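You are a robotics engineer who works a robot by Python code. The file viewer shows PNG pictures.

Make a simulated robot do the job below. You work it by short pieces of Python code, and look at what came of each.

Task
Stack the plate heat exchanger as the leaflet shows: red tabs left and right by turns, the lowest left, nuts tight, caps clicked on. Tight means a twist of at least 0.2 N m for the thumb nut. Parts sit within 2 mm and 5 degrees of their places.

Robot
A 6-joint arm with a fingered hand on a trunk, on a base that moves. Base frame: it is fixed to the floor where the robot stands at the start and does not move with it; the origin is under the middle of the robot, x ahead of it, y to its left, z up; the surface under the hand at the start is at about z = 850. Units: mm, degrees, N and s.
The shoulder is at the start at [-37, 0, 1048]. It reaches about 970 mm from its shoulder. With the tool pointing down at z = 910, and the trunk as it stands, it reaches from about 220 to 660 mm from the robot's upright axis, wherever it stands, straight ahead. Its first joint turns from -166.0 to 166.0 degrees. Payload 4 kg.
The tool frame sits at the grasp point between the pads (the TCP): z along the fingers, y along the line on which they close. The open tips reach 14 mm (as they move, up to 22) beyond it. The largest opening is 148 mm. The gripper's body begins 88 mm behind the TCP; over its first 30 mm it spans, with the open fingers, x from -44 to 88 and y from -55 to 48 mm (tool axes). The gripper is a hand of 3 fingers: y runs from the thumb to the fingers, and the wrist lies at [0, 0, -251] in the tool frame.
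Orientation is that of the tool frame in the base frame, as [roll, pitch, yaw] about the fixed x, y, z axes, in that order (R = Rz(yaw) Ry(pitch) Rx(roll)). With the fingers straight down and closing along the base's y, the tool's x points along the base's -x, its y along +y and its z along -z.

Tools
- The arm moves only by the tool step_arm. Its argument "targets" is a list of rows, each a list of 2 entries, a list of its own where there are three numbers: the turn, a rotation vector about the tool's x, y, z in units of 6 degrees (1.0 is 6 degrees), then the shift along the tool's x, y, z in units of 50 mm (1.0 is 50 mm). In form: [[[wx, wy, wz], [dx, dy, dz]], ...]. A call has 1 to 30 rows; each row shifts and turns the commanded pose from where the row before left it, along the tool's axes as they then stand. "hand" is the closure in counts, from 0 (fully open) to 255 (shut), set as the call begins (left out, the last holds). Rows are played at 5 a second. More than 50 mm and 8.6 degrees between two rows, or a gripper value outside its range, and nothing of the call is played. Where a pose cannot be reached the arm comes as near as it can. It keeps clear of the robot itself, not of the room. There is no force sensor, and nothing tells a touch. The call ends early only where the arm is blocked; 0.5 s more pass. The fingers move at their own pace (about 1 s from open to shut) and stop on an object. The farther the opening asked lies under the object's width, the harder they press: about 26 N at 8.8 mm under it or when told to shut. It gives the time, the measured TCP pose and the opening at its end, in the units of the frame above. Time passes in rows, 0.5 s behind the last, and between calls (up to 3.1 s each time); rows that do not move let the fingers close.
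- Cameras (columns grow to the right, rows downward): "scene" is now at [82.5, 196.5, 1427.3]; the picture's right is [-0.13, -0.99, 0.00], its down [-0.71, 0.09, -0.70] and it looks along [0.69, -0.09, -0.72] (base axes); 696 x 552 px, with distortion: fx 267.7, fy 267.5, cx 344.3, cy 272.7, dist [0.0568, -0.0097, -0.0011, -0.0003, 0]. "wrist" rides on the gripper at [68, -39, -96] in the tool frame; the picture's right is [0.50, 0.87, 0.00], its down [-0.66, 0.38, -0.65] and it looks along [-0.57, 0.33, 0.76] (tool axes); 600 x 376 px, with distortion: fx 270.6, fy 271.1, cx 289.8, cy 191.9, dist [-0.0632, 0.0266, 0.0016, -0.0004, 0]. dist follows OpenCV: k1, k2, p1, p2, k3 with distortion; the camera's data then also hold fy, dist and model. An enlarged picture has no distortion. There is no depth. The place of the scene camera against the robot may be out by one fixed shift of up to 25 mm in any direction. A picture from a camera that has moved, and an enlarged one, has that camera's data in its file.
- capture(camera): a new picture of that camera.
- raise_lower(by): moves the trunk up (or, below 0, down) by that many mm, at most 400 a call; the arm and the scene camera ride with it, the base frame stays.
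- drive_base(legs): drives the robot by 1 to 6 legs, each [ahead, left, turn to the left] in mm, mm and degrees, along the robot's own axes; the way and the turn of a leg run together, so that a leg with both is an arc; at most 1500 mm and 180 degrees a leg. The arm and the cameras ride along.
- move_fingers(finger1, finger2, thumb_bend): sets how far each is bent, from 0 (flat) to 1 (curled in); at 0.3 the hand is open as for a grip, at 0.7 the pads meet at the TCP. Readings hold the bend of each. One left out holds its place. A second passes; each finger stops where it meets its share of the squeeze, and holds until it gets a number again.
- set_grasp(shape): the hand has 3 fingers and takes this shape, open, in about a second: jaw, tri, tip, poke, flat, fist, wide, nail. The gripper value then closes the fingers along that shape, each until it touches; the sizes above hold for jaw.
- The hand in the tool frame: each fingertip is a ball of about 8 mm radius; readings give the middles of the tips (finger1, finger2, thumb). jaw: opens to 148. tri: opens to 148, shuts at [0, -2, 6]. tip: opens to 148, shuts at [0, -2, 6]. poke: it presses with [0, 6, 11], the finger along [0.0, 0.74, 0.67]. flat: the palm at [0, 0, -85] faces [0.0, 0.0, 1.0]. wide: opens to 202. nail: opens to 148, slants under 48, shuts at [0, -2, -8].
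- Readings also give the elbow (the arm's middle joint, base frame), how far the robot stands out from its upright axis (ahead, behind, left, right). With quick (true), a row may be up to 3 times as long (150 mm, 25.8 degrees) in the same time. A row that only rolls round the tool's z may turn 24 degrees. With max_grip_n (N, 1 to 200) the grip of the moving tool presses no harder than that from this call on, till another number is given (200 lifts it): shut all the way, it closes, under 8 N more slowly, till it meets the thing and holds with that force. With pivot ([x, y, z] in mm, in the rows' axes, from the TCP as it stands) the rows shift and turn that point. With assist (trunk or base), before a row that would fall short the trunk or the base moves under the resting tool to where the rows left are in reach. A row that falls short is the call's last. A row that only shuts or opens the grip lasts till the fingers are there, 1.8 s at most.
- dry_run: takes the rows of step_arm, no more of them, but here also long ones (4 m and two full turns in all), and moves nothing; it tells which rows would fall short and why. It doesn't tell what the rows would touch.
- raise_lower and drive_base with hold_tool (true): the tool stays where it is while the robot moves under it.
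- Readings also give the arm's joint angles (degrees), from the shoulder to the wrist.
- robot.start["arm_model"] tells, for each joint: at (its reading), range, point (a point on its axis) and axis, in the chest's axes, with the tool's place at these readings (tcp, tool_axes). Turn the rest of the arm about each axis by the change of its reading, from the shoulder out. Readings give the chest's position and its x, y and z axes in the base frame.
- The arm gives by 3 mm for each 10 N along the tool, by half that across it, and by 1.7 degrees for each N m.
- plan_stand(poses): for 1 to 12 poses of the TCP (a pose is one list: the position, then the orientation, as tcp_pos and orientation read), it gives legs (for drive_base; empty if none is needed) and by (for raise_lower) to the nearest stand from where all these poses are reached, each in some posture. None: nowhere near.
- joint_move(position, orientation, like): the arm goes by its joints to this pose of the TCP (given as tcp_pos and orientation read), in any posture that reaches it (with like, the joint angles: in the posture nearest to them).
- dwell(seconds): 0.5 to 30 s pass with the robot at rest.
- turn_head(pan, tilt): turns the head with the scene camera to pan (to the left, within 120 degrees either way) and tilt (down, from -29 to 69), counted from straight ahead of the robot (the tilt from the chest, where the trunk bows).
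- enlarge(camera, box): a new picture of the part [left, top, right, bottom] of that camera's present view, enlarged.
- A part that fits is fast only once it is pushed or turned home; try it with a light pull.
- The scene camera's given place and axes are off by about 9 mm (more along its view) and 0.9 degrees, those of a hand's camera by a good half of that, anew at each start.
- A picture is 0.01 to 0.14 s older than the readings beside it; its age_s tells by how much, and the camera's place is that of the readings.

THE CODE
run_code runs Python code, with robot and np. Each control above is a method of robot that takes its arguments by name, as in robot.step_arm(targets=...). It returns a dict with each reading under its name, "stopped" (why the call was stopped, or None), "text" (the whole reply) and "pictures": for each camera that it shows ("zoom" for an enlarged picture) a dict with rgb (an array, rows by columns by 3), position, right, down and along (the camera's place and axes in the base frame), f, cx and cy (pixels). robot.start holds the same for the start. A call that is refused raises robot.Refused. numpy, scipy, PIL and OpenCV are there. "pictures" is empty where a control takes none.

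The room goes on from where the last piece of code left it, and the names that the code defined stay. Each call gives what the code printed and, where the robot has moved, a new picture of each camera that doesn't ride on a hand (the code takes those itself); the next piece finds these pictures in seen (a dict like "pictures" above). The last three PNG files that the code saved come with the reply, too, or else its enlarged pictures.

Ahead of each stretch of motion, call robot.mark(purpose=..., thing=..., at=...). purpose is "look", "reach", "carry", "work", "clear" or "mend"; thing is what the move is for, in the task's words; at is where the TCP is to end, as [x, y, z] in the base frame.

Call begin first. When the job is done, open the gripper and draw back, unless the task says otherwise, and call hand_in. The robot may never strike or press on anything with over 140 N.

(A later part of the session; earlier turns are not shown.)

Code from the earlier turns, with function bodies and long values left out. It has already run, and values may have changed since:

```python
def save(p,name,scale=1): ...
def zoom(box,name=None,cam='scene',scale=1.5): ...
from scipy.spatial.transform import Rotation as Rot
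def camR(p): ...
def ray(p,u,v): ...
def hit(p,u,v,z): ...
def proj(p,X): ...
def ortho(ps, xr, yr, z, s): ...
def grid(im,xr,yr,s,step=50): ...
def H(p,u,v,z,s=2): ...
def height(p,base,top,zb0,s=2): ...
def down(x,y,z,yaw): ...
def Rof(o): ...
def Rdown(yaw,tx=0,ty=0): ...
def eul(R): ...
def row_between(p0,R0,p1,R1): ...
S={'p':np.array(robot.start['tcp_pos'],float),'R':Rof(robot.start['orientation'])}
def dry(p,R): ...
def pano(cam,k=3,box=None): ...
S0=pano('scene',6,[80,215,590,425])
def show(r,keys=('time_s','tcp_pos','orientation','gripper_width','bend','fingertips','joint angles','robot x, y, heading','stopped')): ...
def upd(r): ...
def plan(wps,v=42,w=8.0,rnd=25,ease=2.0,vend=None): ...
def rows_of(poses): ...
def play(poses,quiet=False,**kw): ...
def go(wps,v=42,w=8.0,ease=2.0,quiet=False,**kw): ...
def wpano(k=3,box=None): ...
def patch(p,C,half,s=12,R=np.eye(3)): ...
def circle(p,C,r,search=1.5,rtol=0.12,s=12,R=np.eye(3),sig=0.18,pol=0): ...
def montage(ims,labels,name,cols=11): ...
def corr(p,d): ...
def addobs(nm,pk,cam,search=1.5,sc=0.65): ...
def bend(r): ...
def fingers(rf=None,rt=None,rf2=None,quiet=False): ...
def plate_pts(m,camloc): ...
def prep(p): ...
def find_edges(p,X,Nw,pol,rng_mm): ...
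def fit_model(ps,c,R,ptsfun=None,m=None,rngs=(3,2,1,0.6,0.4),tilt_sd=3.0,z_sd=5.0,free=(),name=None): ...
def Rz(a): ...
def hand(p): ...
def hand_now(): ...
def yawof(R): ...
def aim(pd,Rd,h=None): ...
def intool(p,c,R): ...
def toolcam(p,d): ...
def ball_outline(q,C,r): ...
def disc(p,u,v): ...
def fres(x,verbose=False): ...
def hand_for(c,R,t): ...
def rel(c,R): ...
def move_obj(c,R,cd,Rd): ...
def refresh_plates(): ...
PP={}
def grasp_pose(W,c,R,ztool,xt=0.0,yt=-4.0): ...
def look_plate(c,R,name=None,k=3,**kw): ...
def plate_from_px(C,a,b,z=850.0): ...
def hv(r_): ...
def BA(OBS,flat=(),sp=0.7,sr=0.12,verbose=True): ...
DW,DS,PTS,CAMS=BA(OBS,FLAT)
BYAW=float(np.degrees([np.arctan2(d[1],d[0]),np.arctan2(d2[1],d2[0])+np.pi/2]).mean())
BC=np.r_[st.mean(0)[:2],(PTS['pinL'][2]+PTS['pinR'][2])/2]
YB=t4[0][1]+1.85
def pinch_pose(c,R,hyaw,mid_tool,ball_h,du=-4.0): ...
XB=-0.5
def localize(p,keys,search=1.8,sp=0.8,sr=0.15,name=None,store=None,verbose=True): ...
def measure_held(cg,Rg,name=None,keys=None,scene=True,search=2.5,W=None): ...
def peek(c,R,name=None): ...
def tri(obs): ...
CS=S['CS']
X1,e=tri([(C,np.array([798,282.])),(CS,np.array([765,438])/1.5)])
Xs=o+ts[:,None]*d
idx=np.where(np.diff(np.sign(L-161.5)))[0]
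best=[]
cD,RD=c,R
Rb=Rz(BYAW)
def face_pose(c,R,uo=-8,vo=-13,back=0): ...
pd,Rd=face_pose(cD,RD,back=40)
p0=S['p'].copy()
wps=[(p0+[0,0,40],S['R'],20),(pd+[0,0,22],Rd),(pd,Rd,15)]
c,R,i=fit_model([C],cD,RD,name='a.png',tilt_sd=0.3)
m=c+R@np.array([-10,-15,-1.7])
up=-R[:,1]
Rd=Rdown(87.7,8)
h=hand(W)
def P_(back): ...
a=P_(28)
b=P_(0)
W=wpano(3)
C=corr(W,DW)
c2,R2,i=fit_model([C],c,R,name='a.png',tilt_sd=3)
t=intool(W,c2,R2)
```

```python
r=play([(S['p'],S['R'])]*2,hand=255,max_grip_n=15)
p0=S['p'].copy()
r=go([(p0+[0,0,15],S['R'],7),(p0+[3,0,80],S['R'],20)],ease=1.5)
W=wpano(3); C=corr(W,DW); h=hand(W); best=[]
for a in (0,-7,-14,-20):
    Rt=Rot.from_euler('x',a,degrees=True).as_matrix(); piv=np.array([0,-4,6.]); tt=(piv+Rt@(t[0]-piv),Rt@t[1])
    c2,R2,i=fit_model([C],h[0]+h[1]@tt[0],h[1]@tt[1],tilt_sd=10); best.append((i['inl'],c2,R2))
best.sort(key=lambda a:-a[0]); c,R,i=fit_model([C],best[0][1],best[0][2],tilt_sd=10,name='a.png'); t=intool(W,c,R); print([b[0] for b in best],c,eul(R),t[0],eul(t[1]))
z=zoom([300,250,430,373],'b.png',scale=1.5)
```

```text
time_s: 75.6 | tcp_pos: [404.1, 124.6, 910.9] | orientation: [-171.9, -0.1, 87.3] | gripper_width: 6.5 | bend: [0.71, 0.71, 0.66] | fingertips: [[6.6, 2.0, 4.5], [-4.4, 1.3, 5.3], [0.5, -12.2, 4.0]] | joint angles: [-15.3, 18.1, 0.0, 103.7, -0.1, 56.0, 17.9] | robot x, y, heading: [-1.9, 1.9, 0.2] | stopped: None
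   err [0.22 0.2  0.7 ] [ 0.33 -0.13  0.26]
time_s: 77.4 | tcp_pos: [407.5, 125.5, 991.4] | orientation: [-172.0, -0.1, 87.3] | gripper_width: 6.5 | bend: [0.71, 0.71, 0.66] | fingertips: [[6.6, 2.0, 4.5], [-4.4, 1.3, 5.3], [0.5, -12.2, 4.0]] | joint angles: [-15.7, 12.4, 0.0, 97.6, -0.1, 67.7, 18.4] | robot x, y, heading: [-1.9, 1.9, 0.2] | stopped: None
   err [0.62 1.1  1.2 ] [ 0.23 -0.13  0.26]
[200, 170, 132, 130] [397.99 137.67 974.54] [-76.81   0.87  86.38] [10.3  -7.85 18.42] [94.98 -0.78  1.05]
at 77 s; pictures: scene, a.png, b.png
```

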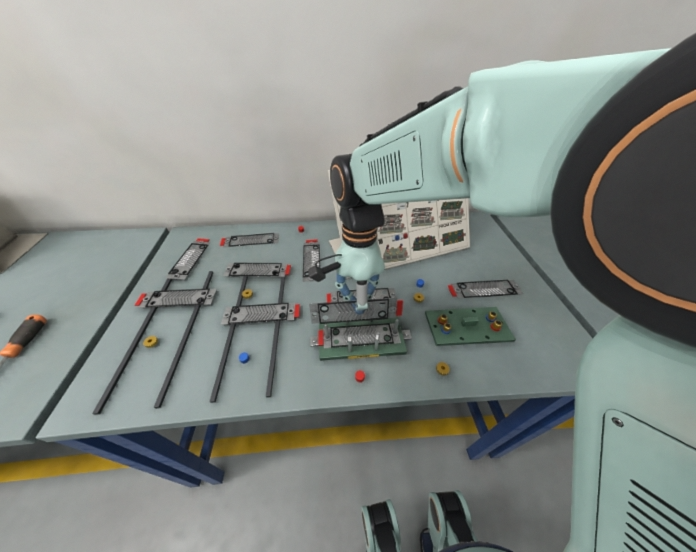

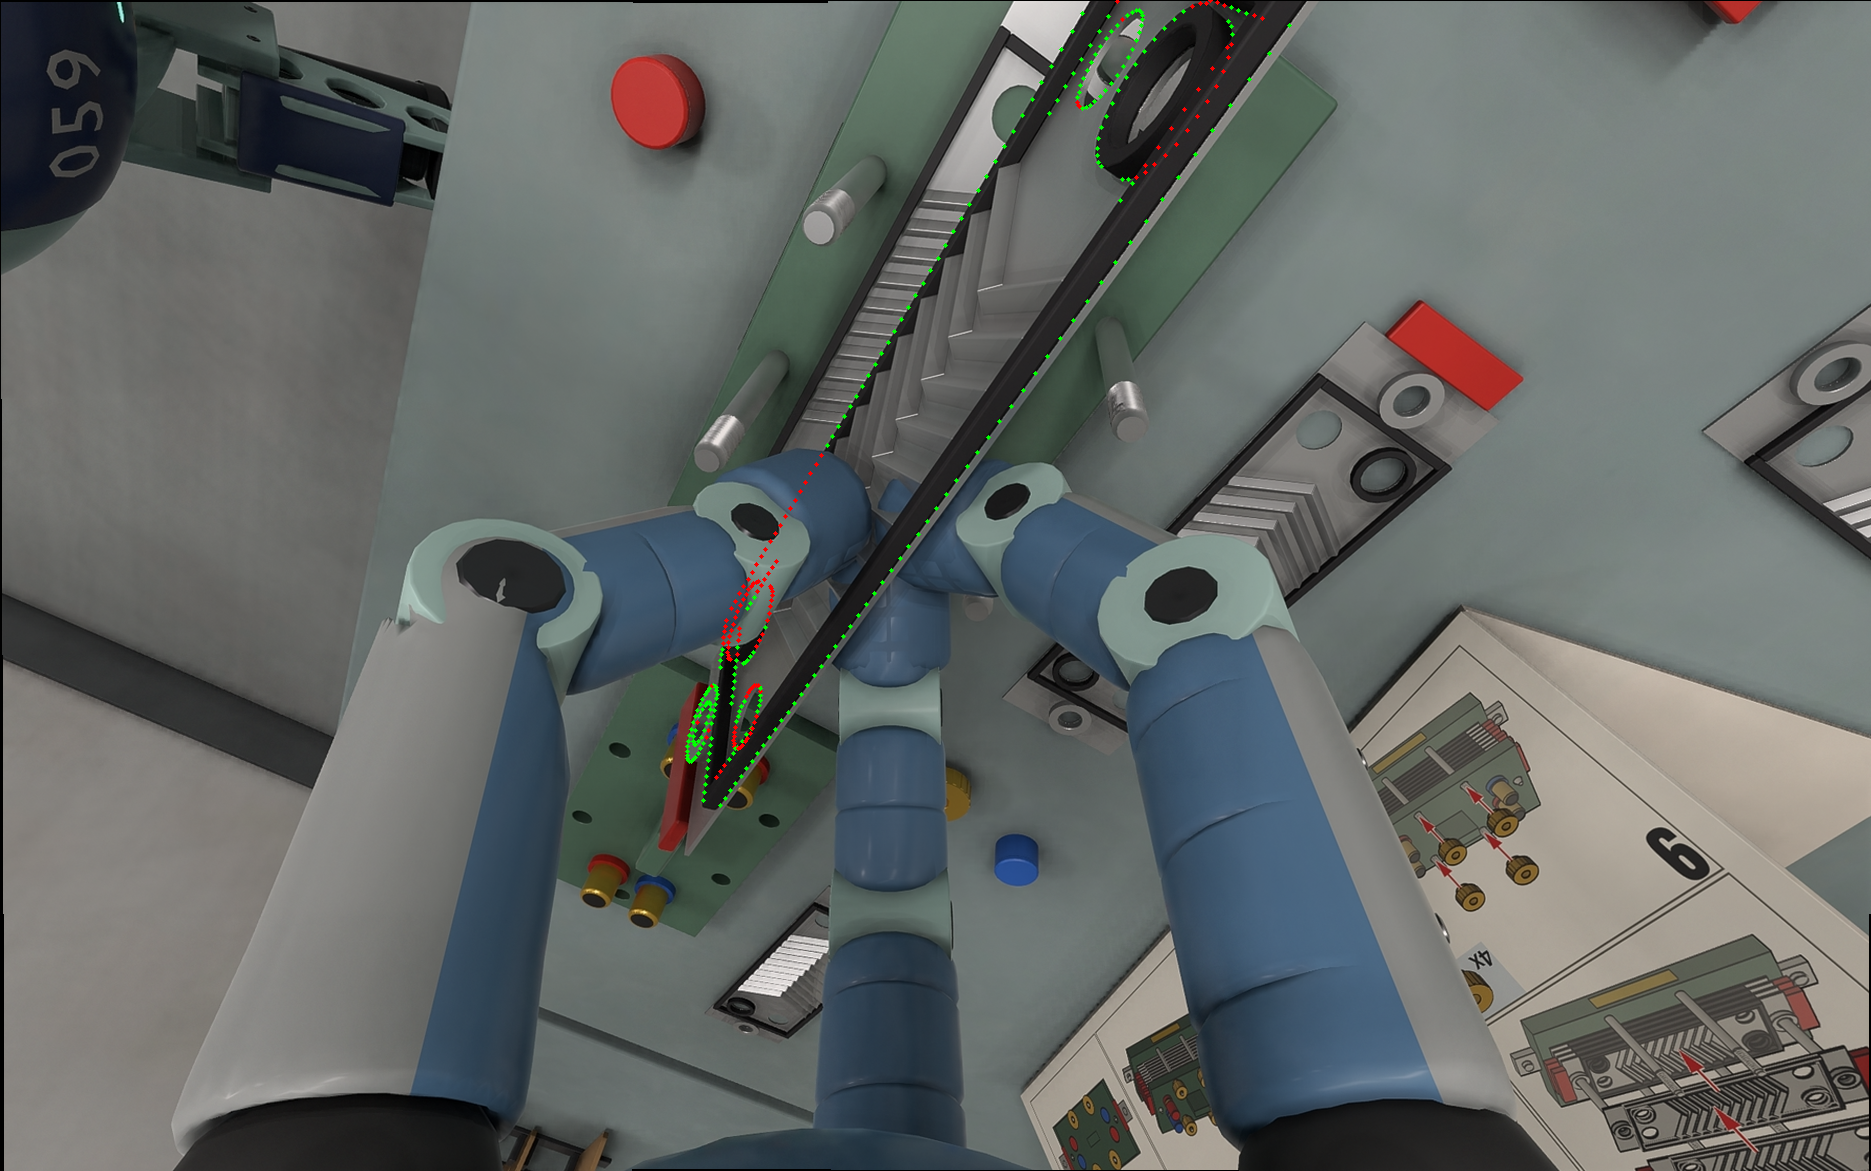

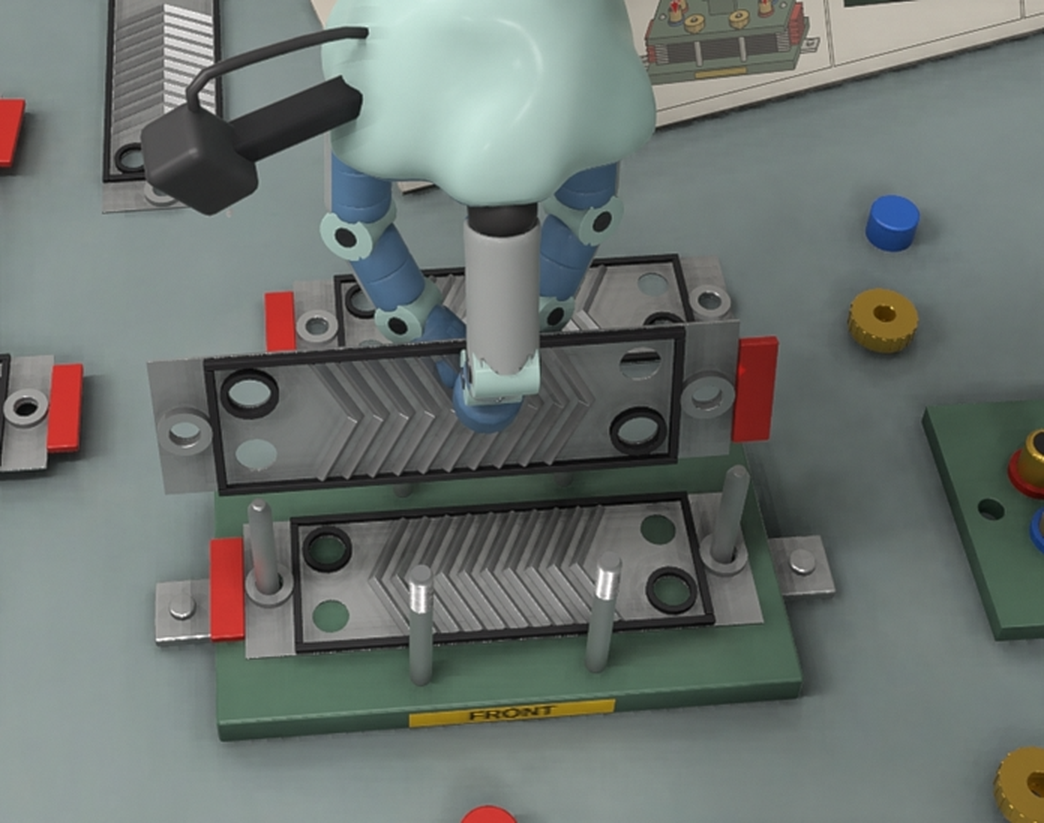

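```python
robot.mark(purpose='mend',thing='second plate (to the rails, to grip it anew)',at=[362,456,886])
lean=38; Rt=Rz(86.7)@Rot.from_euler('x',-lean,degrees=True).as_matrix()
low=np.array([326,467.5,860.0]); ct=low-Rt@np.array([0,26.8,-3.45])
pd,Rd=hand_for(ct,Rt,t); pd=pd+[0,0,1.0]; print(pd,eul(Rd))
Rm=S['R']@Rot.from_rotvec(0.5*Rot.from_matrix(S['R'].T@Rd).as_rotvec()).as_matrix()
wps=[((385,280,990),Rm),(pd+[0,0,22],Rd)]
print(robot.dry_run(targets=rows_of(plan(wps+[(pd,Rd,8)])))['text'])
r=go(wps,v=35,w=6)
W=wpano(3); C=corr(W,DW); h=hand(W); c,R,i=fit_model([C],h[0]+h[1]@t[0],h[1]@t[1],tilt_sd=10,name='a.png'); t=intool(W,c,R); print(c,eul(R),t[0],eul(t[1]),i['inl'])
print([c+R@[a,26.8,-3.45] for a in(-70,70)])
```

```text
[363.19 454.94 886.8 ] [-132.99   -1.3    86.85]
would fall short: row 10, 11 (row 10: joint 5 at its end (1 is at the shoulder); short by 6.0 mm and 1.0 degrees; the last pose is in reach with the trunk moved by 100.0 mm; with assist the robot looks for a place from which the rows are in reach)
fingertips at the last pose, as now bent (base frame): [[362.0, 462.0, 882.0], [361.0, 451.0, 882.0], [352.0, 456.0, 893.0]]
!! time_s: 80.3
tcp_pos: [363.1, 439.8, 916.8]
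orientation: [-134.5, -1.3, 86.6]
gripper_width: 6.5
shape: jaw
bend: [0.71, 0.71, 0.66]
fingertips: [[6.6, 2.0, 4.5], [-4.4, 1.3, 5.3], [0.5, -12.2, 4.0]]
joint angles: [-37.1, 67.3, 0.0, 22.6, 25.7, 115.2, 45.3]
elbow: [267.0, 216.2, 1104.7]
out of reach, approached as far as the arm can: row 12 (row 12: joint 5 at its end (1 is at the shoulder); short by 9.0 mm and 1.0 degrees)
joints allow a turn about the tool's z of: [120.0, -210.0]
trunk travel left (down, up): [-200.0, 117.0]
robot x, y, heading: [-1.9, 1.8, 0.2]
stands out: [609.0, 309.0, 528.0, 260.0]
chest position: [-65.7, -0.1, 1053.3]
chest axes: [[0.9839, 0.0, -0.179], [0.0, 1.0, 0.0002], [0.179, -0.0002, 0.9839]]
head pan, tilt: [-7.3, 45.7]
time_s: 80.3 | tcp_pos: [363.1, 439.8, 916.8] | orientation: [-134.5, -1.3, 86.6] | gripper_width: 6.5 | bend: [0.71, 0.71, 0.66] | fingertips: [[6.6, 2.0, 4.5], [-4.4, 1.3, 5.3], [0.5, -12.2, 4.0]] | joint angles: [-37.1, 67.3, 0.0, 22.6, 25.7, 115.2, 45.3] | robot x, y, heading: [-1.9, 1.8, 0.2] | stopped: None
   err [ -0.09 -15.14   8.  ] [-1.52  0.18  0.17]
[347.61 451.56 910.1 ] [-42.08   0.55  86.17] [10.45 -6.98 18.34] [92.4  -0.83  1.77] 232
[array([325.38, 382.7 , 890.25]), array([334.74, 522.38, 888.9 ])]
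at 80 s; pictures: scene, a.png
```

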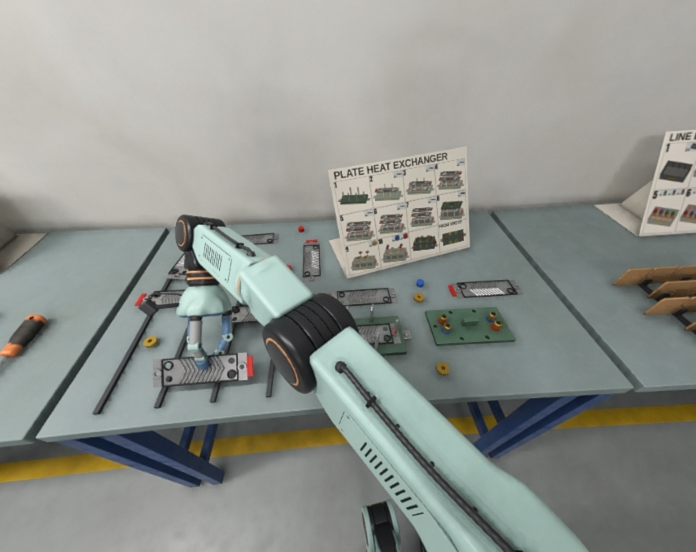

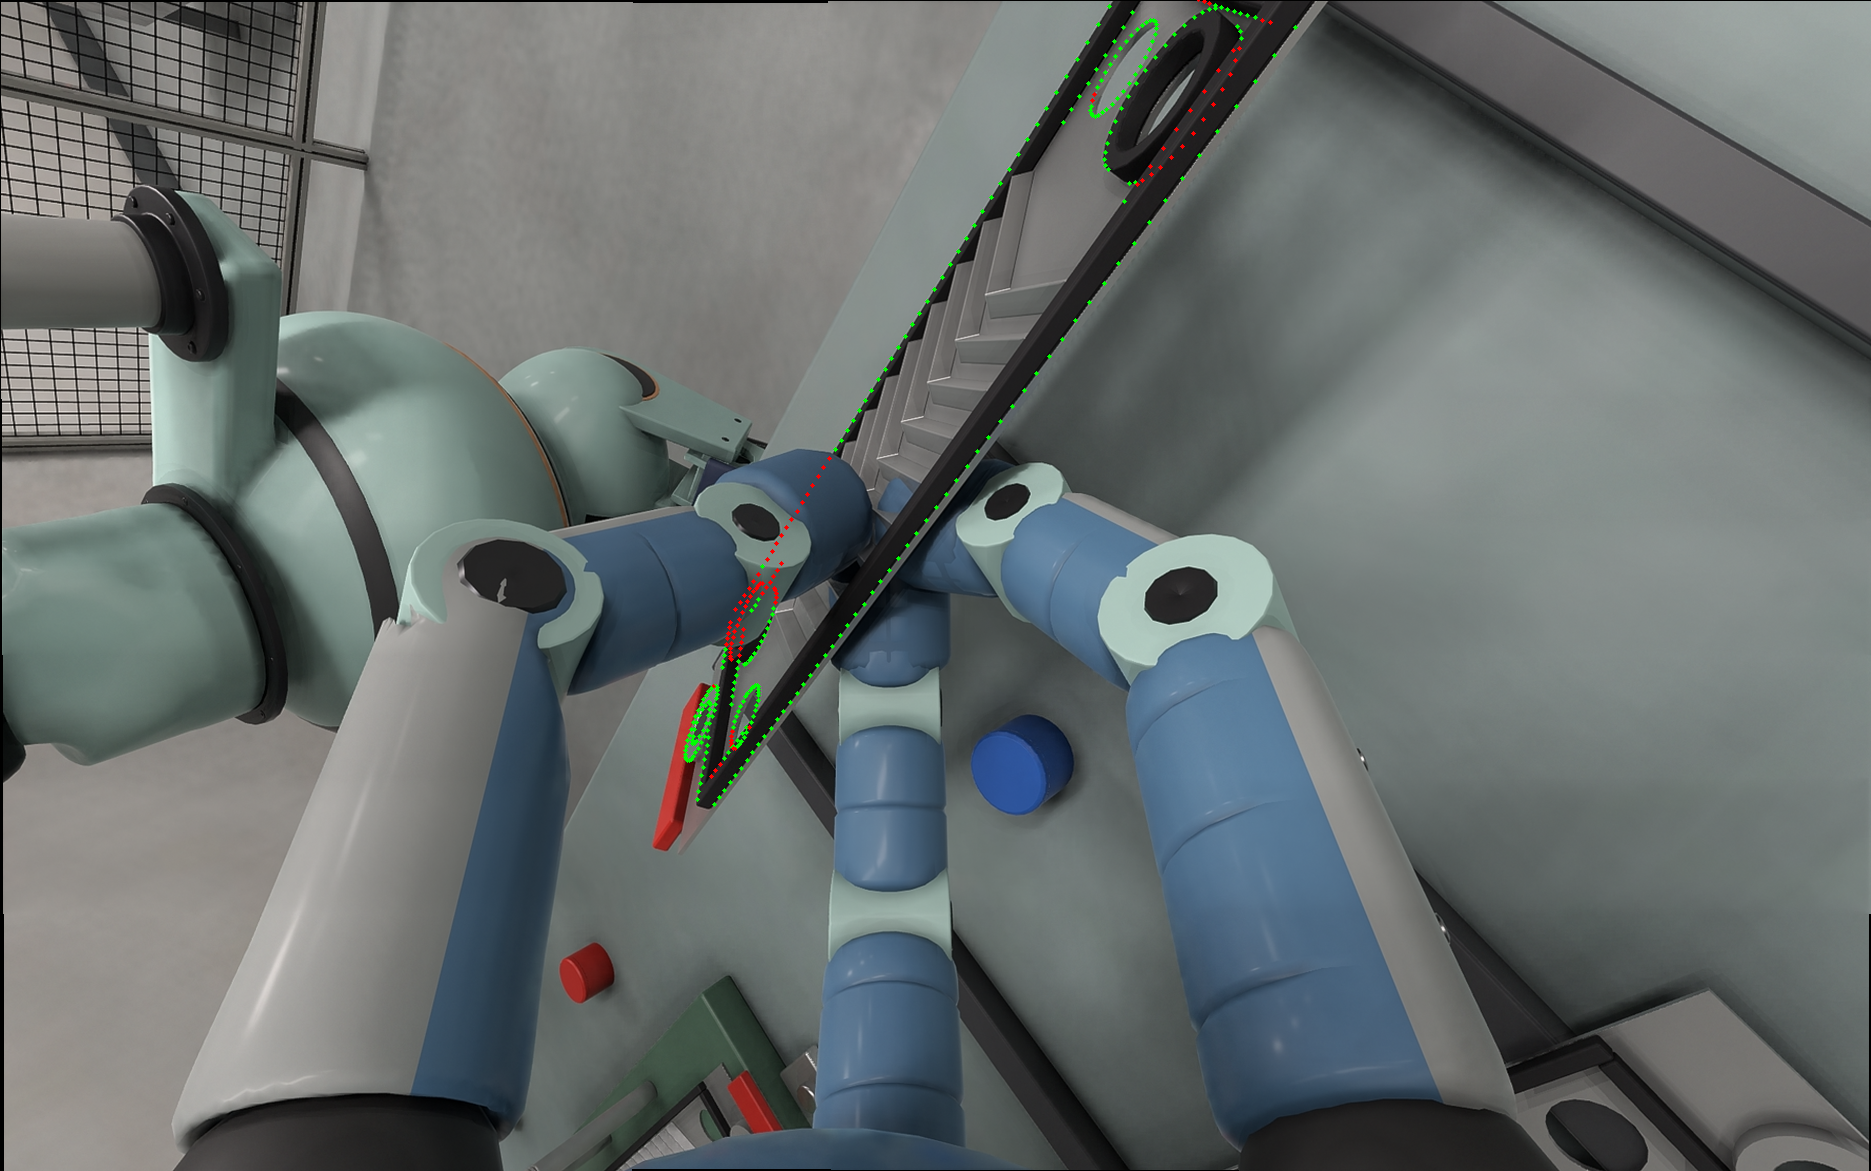

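```python
print(robot.dry_run(targets=[[[0,0,0],[0,0,0]]])['text']); print(S['mp']+S['tips']@S['mR'].T, S['p']+S['tips']@S['R'].T)
S['p'],S['R']=S['mp'].copy(),S['mR'].copy()
for lean in (42,45,48):
    Rt=Rz(86.7)@Rot.from_euler('x',-lean,degrees=True).as_matrix(); ct=low-Rt@np.array([0,26.8,-3.45])
    pc,Rc=move_obj(c,R,ct,Rt); print(lean,pc,eul(Rc),robot.dry_run(targets=rows_of([(pc+[0,0,10],Rc),(pc,Rc),(pc+[20,0,8],Rc@Rot.from_rotvec([-5,0,0],degrees=True).as_matrix())]))['text'])
```

```text
every row is in reach
fingertips at the last pose, as now bent (base frame): [[363.0, 447.0, 910.0], [362.0, 436.0, 910.0], [352.0, 441.0, 921.0]]
[[361.69 446.6  912.37]
 [359.98 435.68 912.06]
 [351.74 440.84 922.71]] [[361.64 461.73 904.42]
 [359.97 450.81 904.14]
 [351.98 455.91 915.01]]
42 [359.18 454.8  887.07] [-134.42   -1.85   87.13] would fall short: row 3 (row 3: joint 5 at its end (1 is at the shoulder); short by 22.0 mm and 5.0 degrees; the last pose is in reach with the trunk moved by 50.0 mm; with assist the robot looks for a place from which the rows are in reach)
fingertips at the last pose, as now bent (base frame): [[379.0, 462.0, 889.0], [379.0, 451.0, 888.0], [367.0, 456.0, 898.0]]
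45 [357.72 454.89 888.81] [-137.42   -1.83   87.23] every row is in reach
fingertips at the last pose, as now bent (base frame): [[378.0, 462.0, 890.0], [377.0, 451.0, 890.0], [366.0, 456.0, 899.0]]
48 [356.17 454.98 890.46] [-140.42   -1.8    87.32] every row is in reach
fingertips at the last pose, as now bent (base frame): [[377.0, 462.0, 892.0], [376.0, 451.0, 891.0], [364.0, 456.0, 900.0]]
at 80 s; pictures: scene
```

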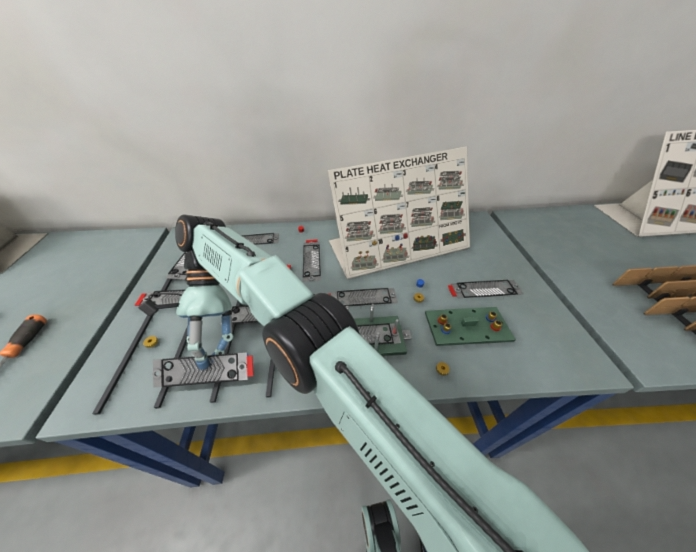

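```python
S['p']=S['p']+[1.2,0.3,-2.0]
low=np.array([331,467.0,859.6]); Rt=Rz(86.7)@Rot.from_euler('x',-46,degrees=True).as_matrix(); ct=low-Rt@np.array([0,26.8,-3.45])
pc,Rc=move_obj(c,R,ct,Rt); Rx_=lambda a:Rot.from_rotvec([a,0,0],degrees=True).as_matrix()
down_=plan([(pc+[0,0,10],Rc,14),(pc,Rc,5)],ease=1.2)
out_=[(pc+[3,0,-3],Rc@Rx_(-1)),(pc+[8,0,-5],Rc@Rx_(-4)),(pc+[14,0,-6],Rc@Rx_(-7)),(pc+[21,0,-5],Rc@Rx_(-10)),(pc+[27,0,1],Rc@Rx_(-14)),(pc+[28,0,16],Rc@Rx_(-20)),(pc+[22,0,32],Rc@Rx_(-27))]
d=robot.dry_run(targets=rows_of(down_+out_))['text']; print(d)
assert 'every row' in d
r=play(down_)
r=play([(pc,Rc)]+out_,hand=hv(25),max_grip_n=10)
W=wpano(3); save(W,'a.png',0.8); z=zoom([140,320,280,430],'b.png',scale=1.5)
```

```text
every row is in reach
fingertips at the last pose, as now bent (base frame): [[387.0, 461.0, 914.0], [386.0, 450.0, 914.0], [372.0, 456.0, 918.0]]
time_s: 81.5 | tcp_pos: [365.4, 453.8, 888.5] | orientation: [-138.4, -2.0, 87.4] | gripper_width: 6.5 | bend: [0.71, 0.71, 0.66] | fingertips: [[6.6, 2.0, 4.5], [-4.4, 1.3, 5.3], [0.5, -12.2, 4.0]] | joint angles: [-38.5, 67.0, 0.0, 26.3, 22.8, 108.6, 43.3] | robot x, y, heading: [-1.9, 1.9, 0.2] | stopped: None
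   err [ 1.85 -0.94  1.44] [ 0.03  0.04 -0.22]
time_s: 84.4 | tcp_pos: [387.5, 456.9, 918.0] | orientation: [-165.4, -1.9, 87.1] | gripper_width: 34.7 | bend: [0.61, 0.61, 0.6] | fingertips: [[22.0, 12.2, 5.4], [-22.5, 13.0, 6.1], [-0.1, -24.7, 6.3]] | joint angles: [-44.1, 45.3, 0.0, 57.4, 4.9, 78.6, 45.4] | robot x, y, heading: [-1.9, 1.9, 0.2] | stopped: None
   err [ 1.95  2.16 -1.06] [0.02 0.12 0.14]
at 84 s; pictures: scene, a.png, b.png
```

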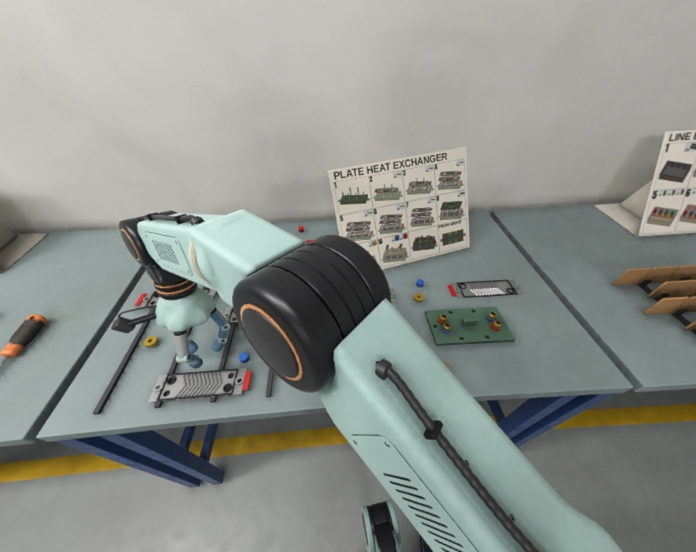

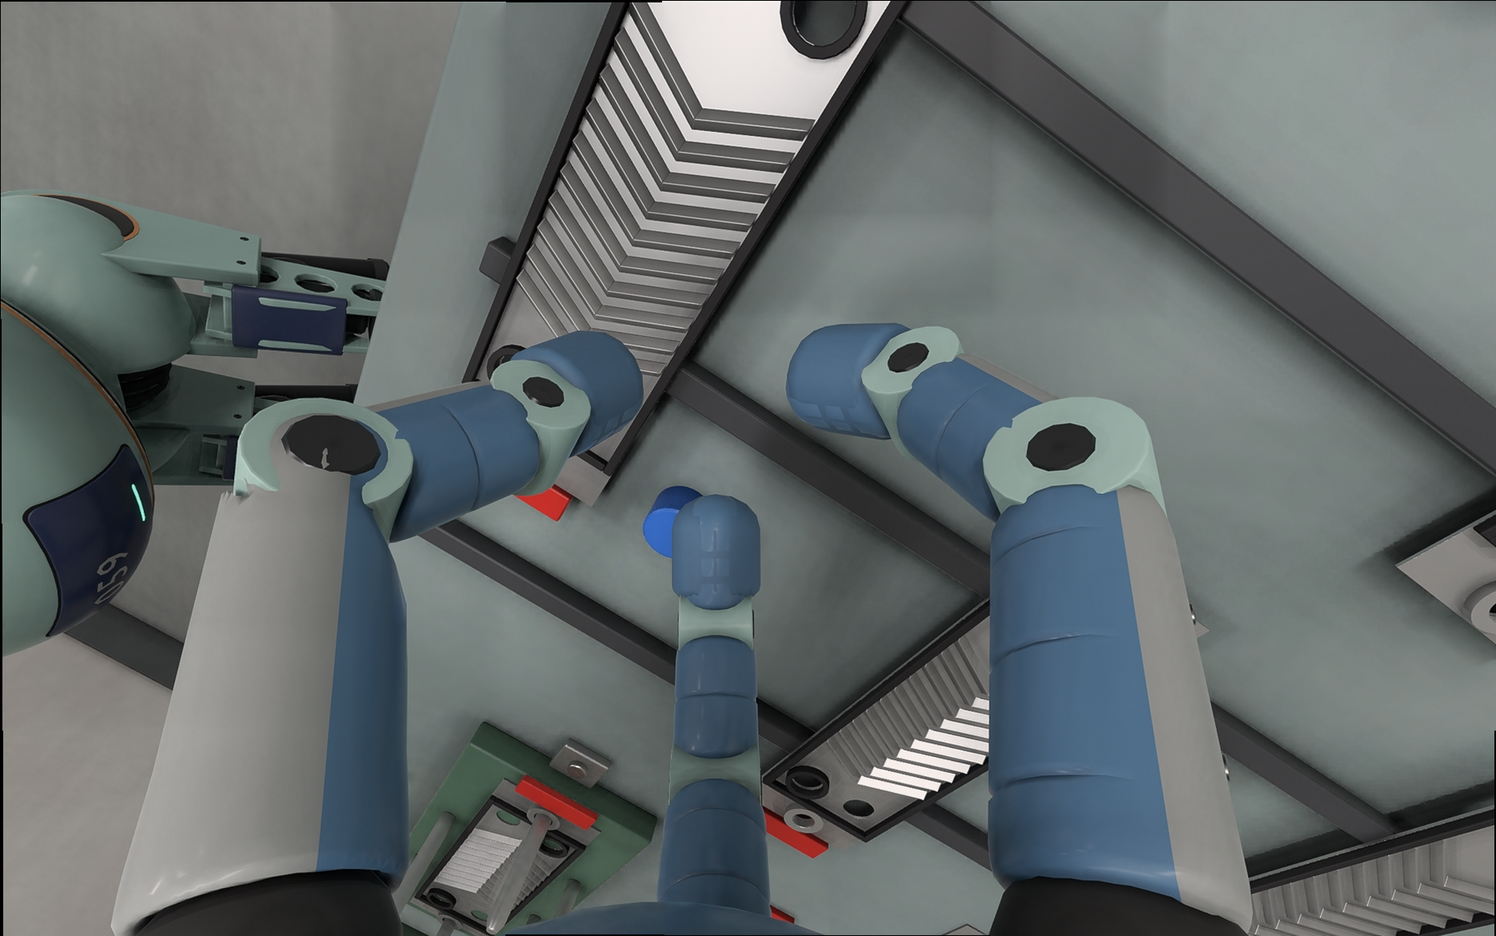

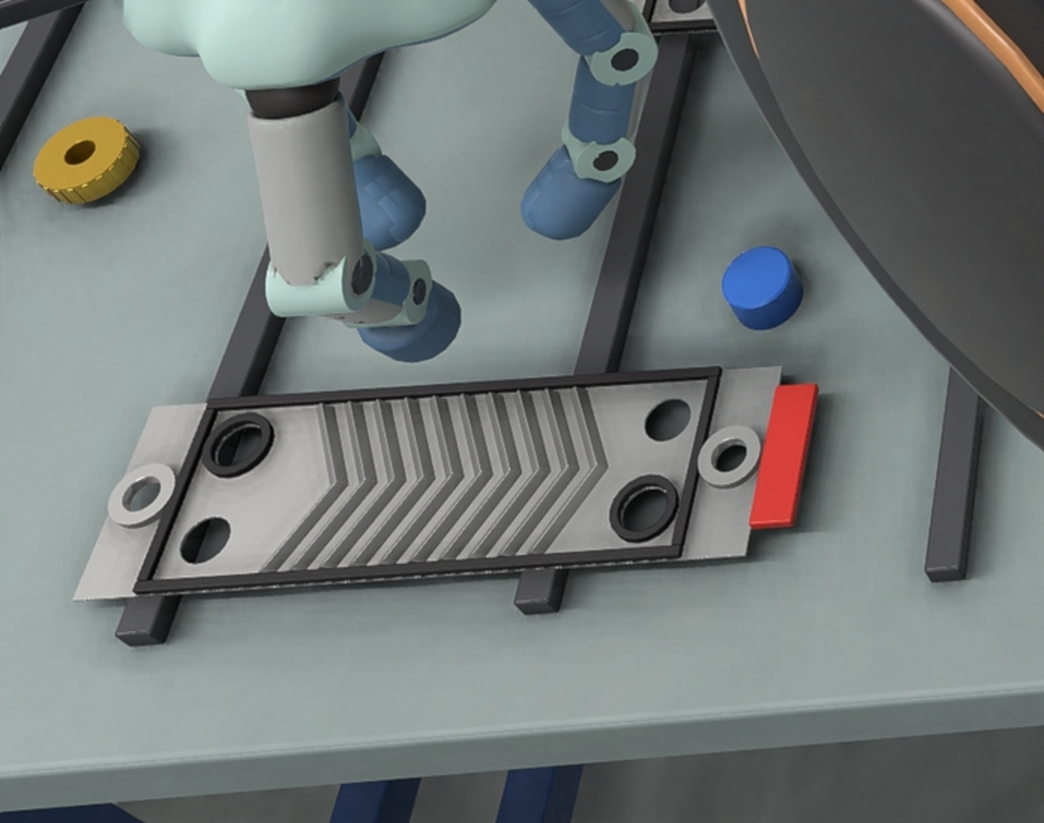

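```python
CSz=corr(z,DS); c,R=plate_from_px(CSz,(142/1.5,494/1.5),(729/1.5,456/1.5),862.5)
c,R,i=fit_model([corr(W,DW)],c,R,tilt_sd=0.3); print(c,eul(R),i['inl'],i['n'])
# rails from the first scene picture (ortho picks of their top centre lines)
def opick(cc,rr,z_): return hit(CAMS['S0'],*proj(S0,[900-rr/1.4,700-cc/1.4,850]),z_)
RAILS=[(opick(*a,859),opick(*b,859)) for a,b in (((73,800),(100,320)),((229,740),(253,285)),((375,740),(396,335)),((525,825),(549,355)))]
def rails_u(c,R):
    out=[]
    for a,b in RAILS:
        A=R.T@(a-c);B=R.T@(b-c); out.append([round(float(A[0]+(B[0]-A[0])*(v-A[1])/(B[1]-A[1])),1) for v in(-34,34)])
    return out
print('rails u at far/near edge',rails_u(c,R),'cap',R.T@(PTS['capB2']-c))
for k in 'EFG': cc,RR=PP[k]; print(k,rails_u(cc,Rz(yawof(RR)%180)))
```

```text
[345.19 468.29 861.68] [ 0.    0.13 86.14] 115 119
rails u at far/near edge [[177.8, 177.0], [69.0, 68.0], [-34.8, -35.7], [-144.0, -144.9]] cap [-77.83 -52.18   1.33]
E [[272.4, 272.0], [164.1, 163.5], [60.3, 59.7], [-48.9, -49.5]]
F [[242.6, 236.1], [134.2, 127.6], [30.0, 23.3], [-79.8, -86.4]]
G [[51.5, 49.7], [-56.7, -58.7], [-160.4, -162.5], [-269.7, -271.8]]
at 84 s; pictures: none, as the robot has not moved
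```

```python
def grasp_pose(W,c,R,ztool,u0=0.0,yt=-5.0,h=None):
    h=h or hand(W); y=yawof(R); Rd=Rdown(y)
    if (Rd[:,0]@h[1][:,0])<0: Rd=Rdown(y+180)
    return aim(c-Rd@np.array([-u0+XB,yt+YB,ztool]),Rd,h)
r=fingers(65,47)
pc,Rc=grasp_pose(W,c,R,3.5,-3,-5.5)
r=go([(pc+[0,0,28],Rc,25)],ease=1.5)
W,c,R,t=look_plate(c,R,tilt_sd=0.3)
pc,Rc=grasp_pose(W,c,R,3.5,-3,-5.5)
r=go([(pc+[0,0,12],Rc,10),(pc,Rc,7)],ease=1.2)
W,c,R,t=look_plate(c,R,'a.png')
```

```text
time_s: 85.7 | tcp_pos: [387.6, 456.6, 918.2] | orientation: [-165.3, -1.9, 87.1] | gripper_width: 68.4 | bend: [0.48, 0.47, 0.48] | fingertips: [[41.4, 24.8, 9.1], [-42.8, 25.0, 8.7], [0.1, -47.5, 6.1]] | joint angles: [-44.0, 45.3, 0.0, 57.3, 4.9, 78.7, 45.4] | robot x, y, heading: [-1.9, 1.9, 0.2] | stopped: None
   radii [48.26 49.57 47.5 ]
time_s: 86.9 | tcp_pos: [347.5, 464.2, 896.0] | orientation: [179.9, 0.0, 86.4] | gripper_width: 83.3 | bend: [0.39, 0.39, 0.47] | fingertips: [[55.6, 32.9, 5.5], [-56.0, 32.5, 5.5], [0.1, -47.5, 6.1]] | joint angles: [-52.3, 37.5, 0.0, 76.9, -9.7, 59.5, 60.4] | robot x, y, heading: [-1.9, 1.9, 0.2] | stopped: None
   err [-0.33 -1.14  1.67] [-0.11  0.16 -0.19]
  plate [343.33 469.49 863.06] [-0.01  0.07 86.23] 357 369 in tool [ 3.7  -5.26 32.87] [-179.76    0.      0.18] hand-cmd [0.38 0.19 1.64]
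time_s: 88.2 | tcp_pos: [349.8, 464.9, 865.6] | orientation: [-179.7, 0.1, 86.4] | gripper_width: 83.4 | bend: [0.39, 0.39, 0.47] | fingertips: [[55.6, 32.9, 5.5], [-56.0, 32.5, 5.5], [0.1, -47.5, 6.1]] | joint angles: [-51.6, 40.0, 0.0, 77.5, -9.3, 56.7, 60.0] | robot x, y, heading: [-1.9, 1.9, 0.2] | stopped: None
   err [ 1.85 -1.56  0.67] [ 0.05 -0.02 -0.37]
  plate [343.9  469.24 863.2 ] [ 0.1   0.16 86.1 ] 363 380 in tool [ 3.15 -5.87  3.99] [179.72  -0.07   0.24] hand-cmd [ 1.64 -0.74  2.23]
at 88 s; pictures: scene, a.png
```

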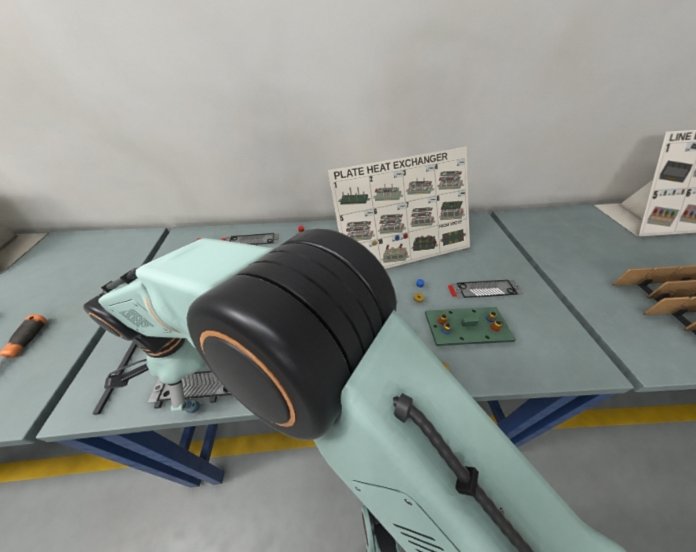

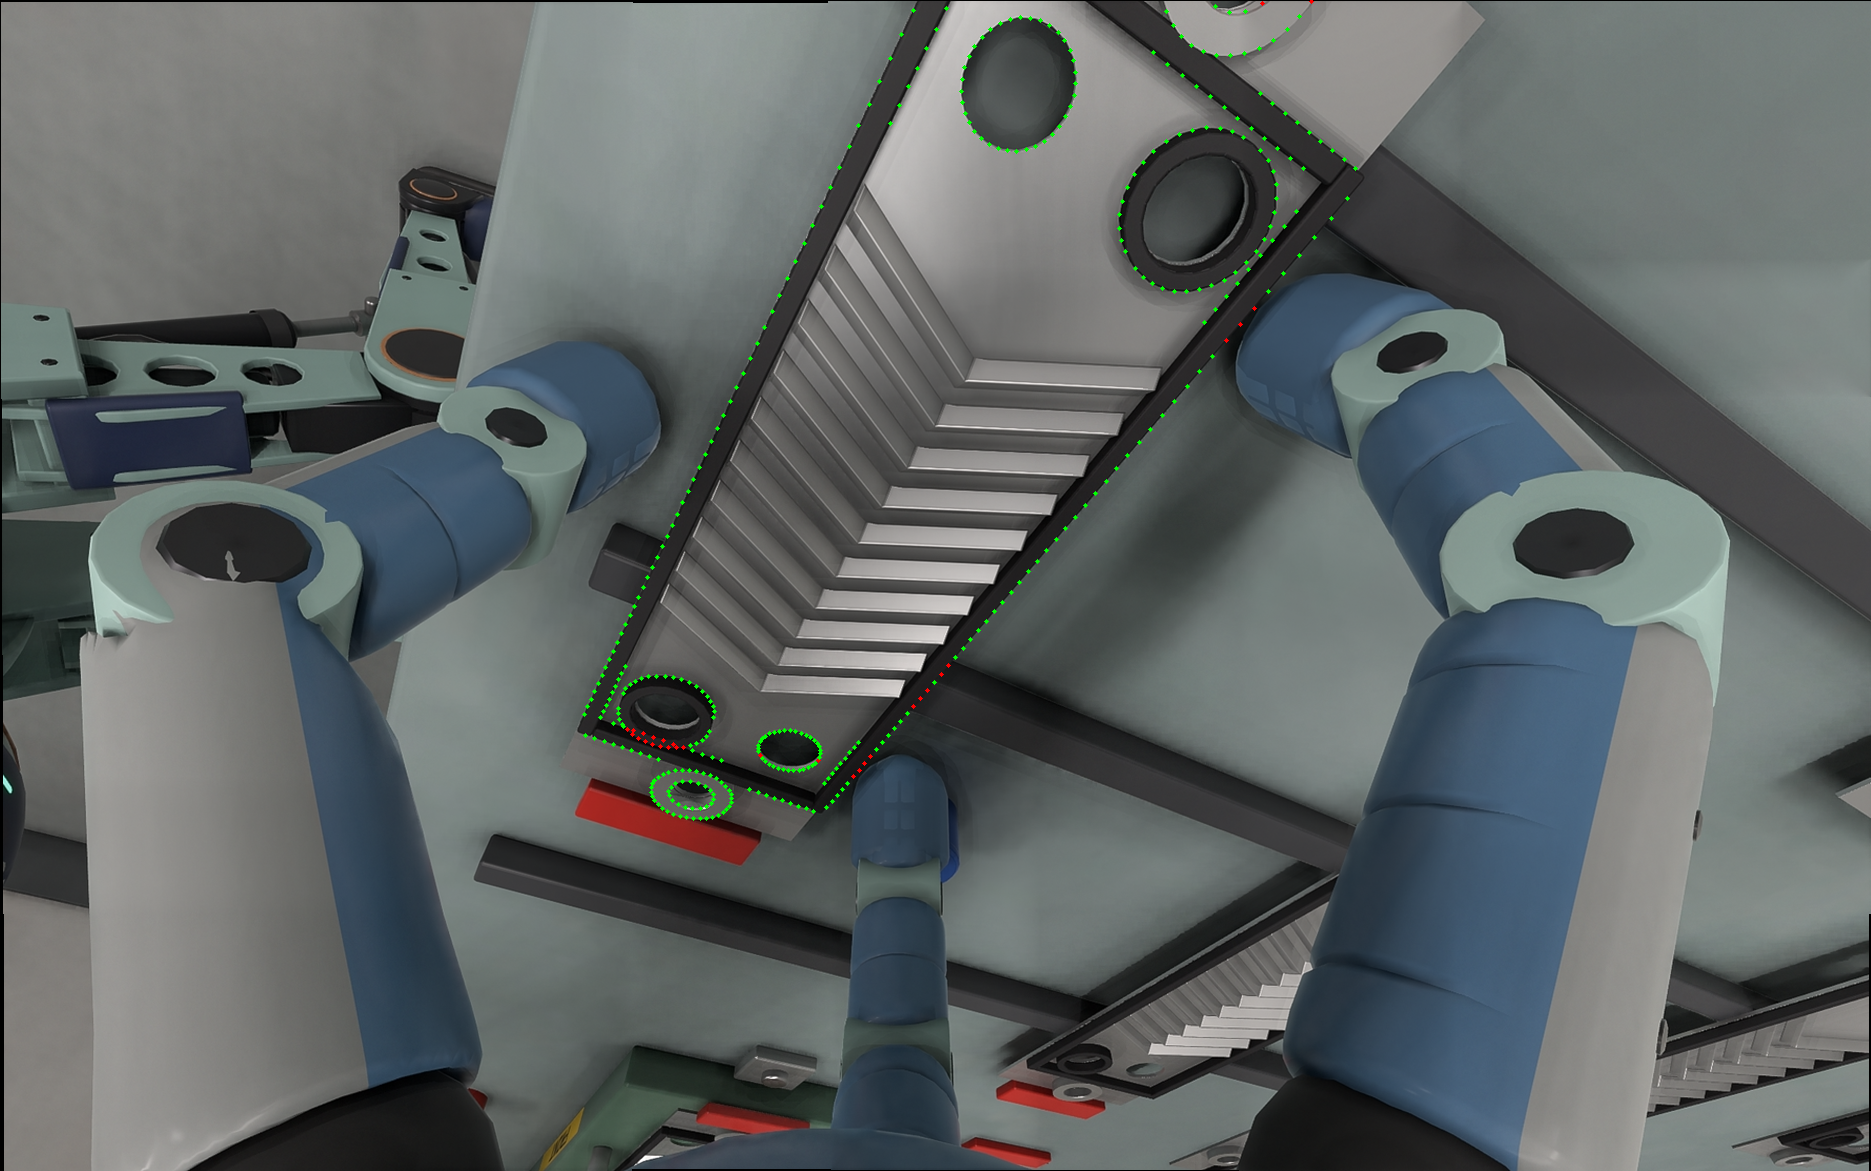

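```python
r=fingers(57,34)
W,c,R,t=look_plate(c+[3,0,0],R)
def carry_to_hover(c,R,via,thing,zh=942,lift=70,v=42):
    robot.mark(purpose='carry',thing=thing,at=[410,115,885])
    y=BYAW+180*round((yawof(R)-BYAW)/180)
    pc,Rc=move_obj(c,R,np.r_[BC[:2],zh],Rz(y)); p0=S['p'].copy(); R0=S['R']
    d=pc[:2]-(np.array(via[-1][:2]) if via else p0[:2]); d/=np.linalg.norm(d)
    wps=[(p0+[0,0,14],R0,8),(p0+[0,0,lift],R0,30)]+[(q,Rc) for q in via]+[(np.r_[pc[:2]-25*d,pc[2]+14],Rc),(pc,Rc,20)]
    ps=plan(wps,v=v); dd=robot.dry_run(targets=rows_of(ps)[:30])['text']; assert 'every row' in dd,dd
    return play(ps)
r=carry_to_hover(c,R,[(390,270,966)],'second plate (tab right)')
LOCK=['stNL','stFL','stFR','capR1','nzLF','nzLN','nzRF','nzRN','capB1','e1R','e2L']
c,R=measure_held(np.r_[BC[:2],942],Rz(BYAW),'a.png',keys=LOCK,search=3)
```

```text
time_s: 89.5 | tcp_pos: [349.9, 464.9, 866.1] | orientation: [-179.7, 0.0, 86.3] | gripper_width: 67.7 | bend: [0.42, 0.42, 0.56] | fingertips: [[49.9, 30.9, 6.5], [-50.6, 31.0, 6.3], [-0.2, -35.6, 5.5]] | joint angles: [-51.6, 39.9, 0.0, 77.5, -9.4, 56.6, 60.0] | robot x, y, heading: [-1.9, 1.9, 0.2] | stopped: None
   radii [58.69 59.34 35.6 ]
  plate [349.03 469.17 863.75] [ 0.09  0.16 86.33] 345 369 in tool [ 3.35 -0.93  3.91] [179.77  -0.1    0.01] hand-cmd [ 1.82 -0.7   2.73]
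time_s: 93.2 | tcp_pos: [406.9, 114.9, 944.0] | orientation: [-179.7, 0.0, 86.3] | gripper_width: 67.5 | bend: [0.44, 0.44, 0.54] | fingertips: [[50.6, 28.1, 5.8], [-50.3, 28.0, 6.3], [0.3, -38.3, 6.1]] | joint angles: [-15.5, 10.8, 0.0, 108.5, -3.3, 51.1, 21.0] | robot x, y, heading: [-1.9, 1.9, 0.2] | stopped: None
   err [0.42 1.19 0.83] [ 0.14 -0.08  0.15]
  loc [ 0.84  0.43  0.34  0.12 -0.    0.05] {'stNL': 0.2, 'stFL': 0.3, 'stFR': 0.2, 'capR1': 0.3, 'nzLF': 0.4, 'nzLN': 0.3, 'nzRF': 4.7, 'nzRN': 4.7, 'capB1': 0.2, 'e1R': 0.0}
  wrist: along 1.66 across 1.34 over pins 24.11 angles [-0.66 -1.11  0.62] 92 148 in tool [ 3.03 -1.35  2.98] [178.97   0.93  -0.99]
  scene: along 1.69 across 0.98 over pins 24.11 angles [-0.66 -1.09  0.45] 137 190
at 93 s; pictures: scene, a.png
```

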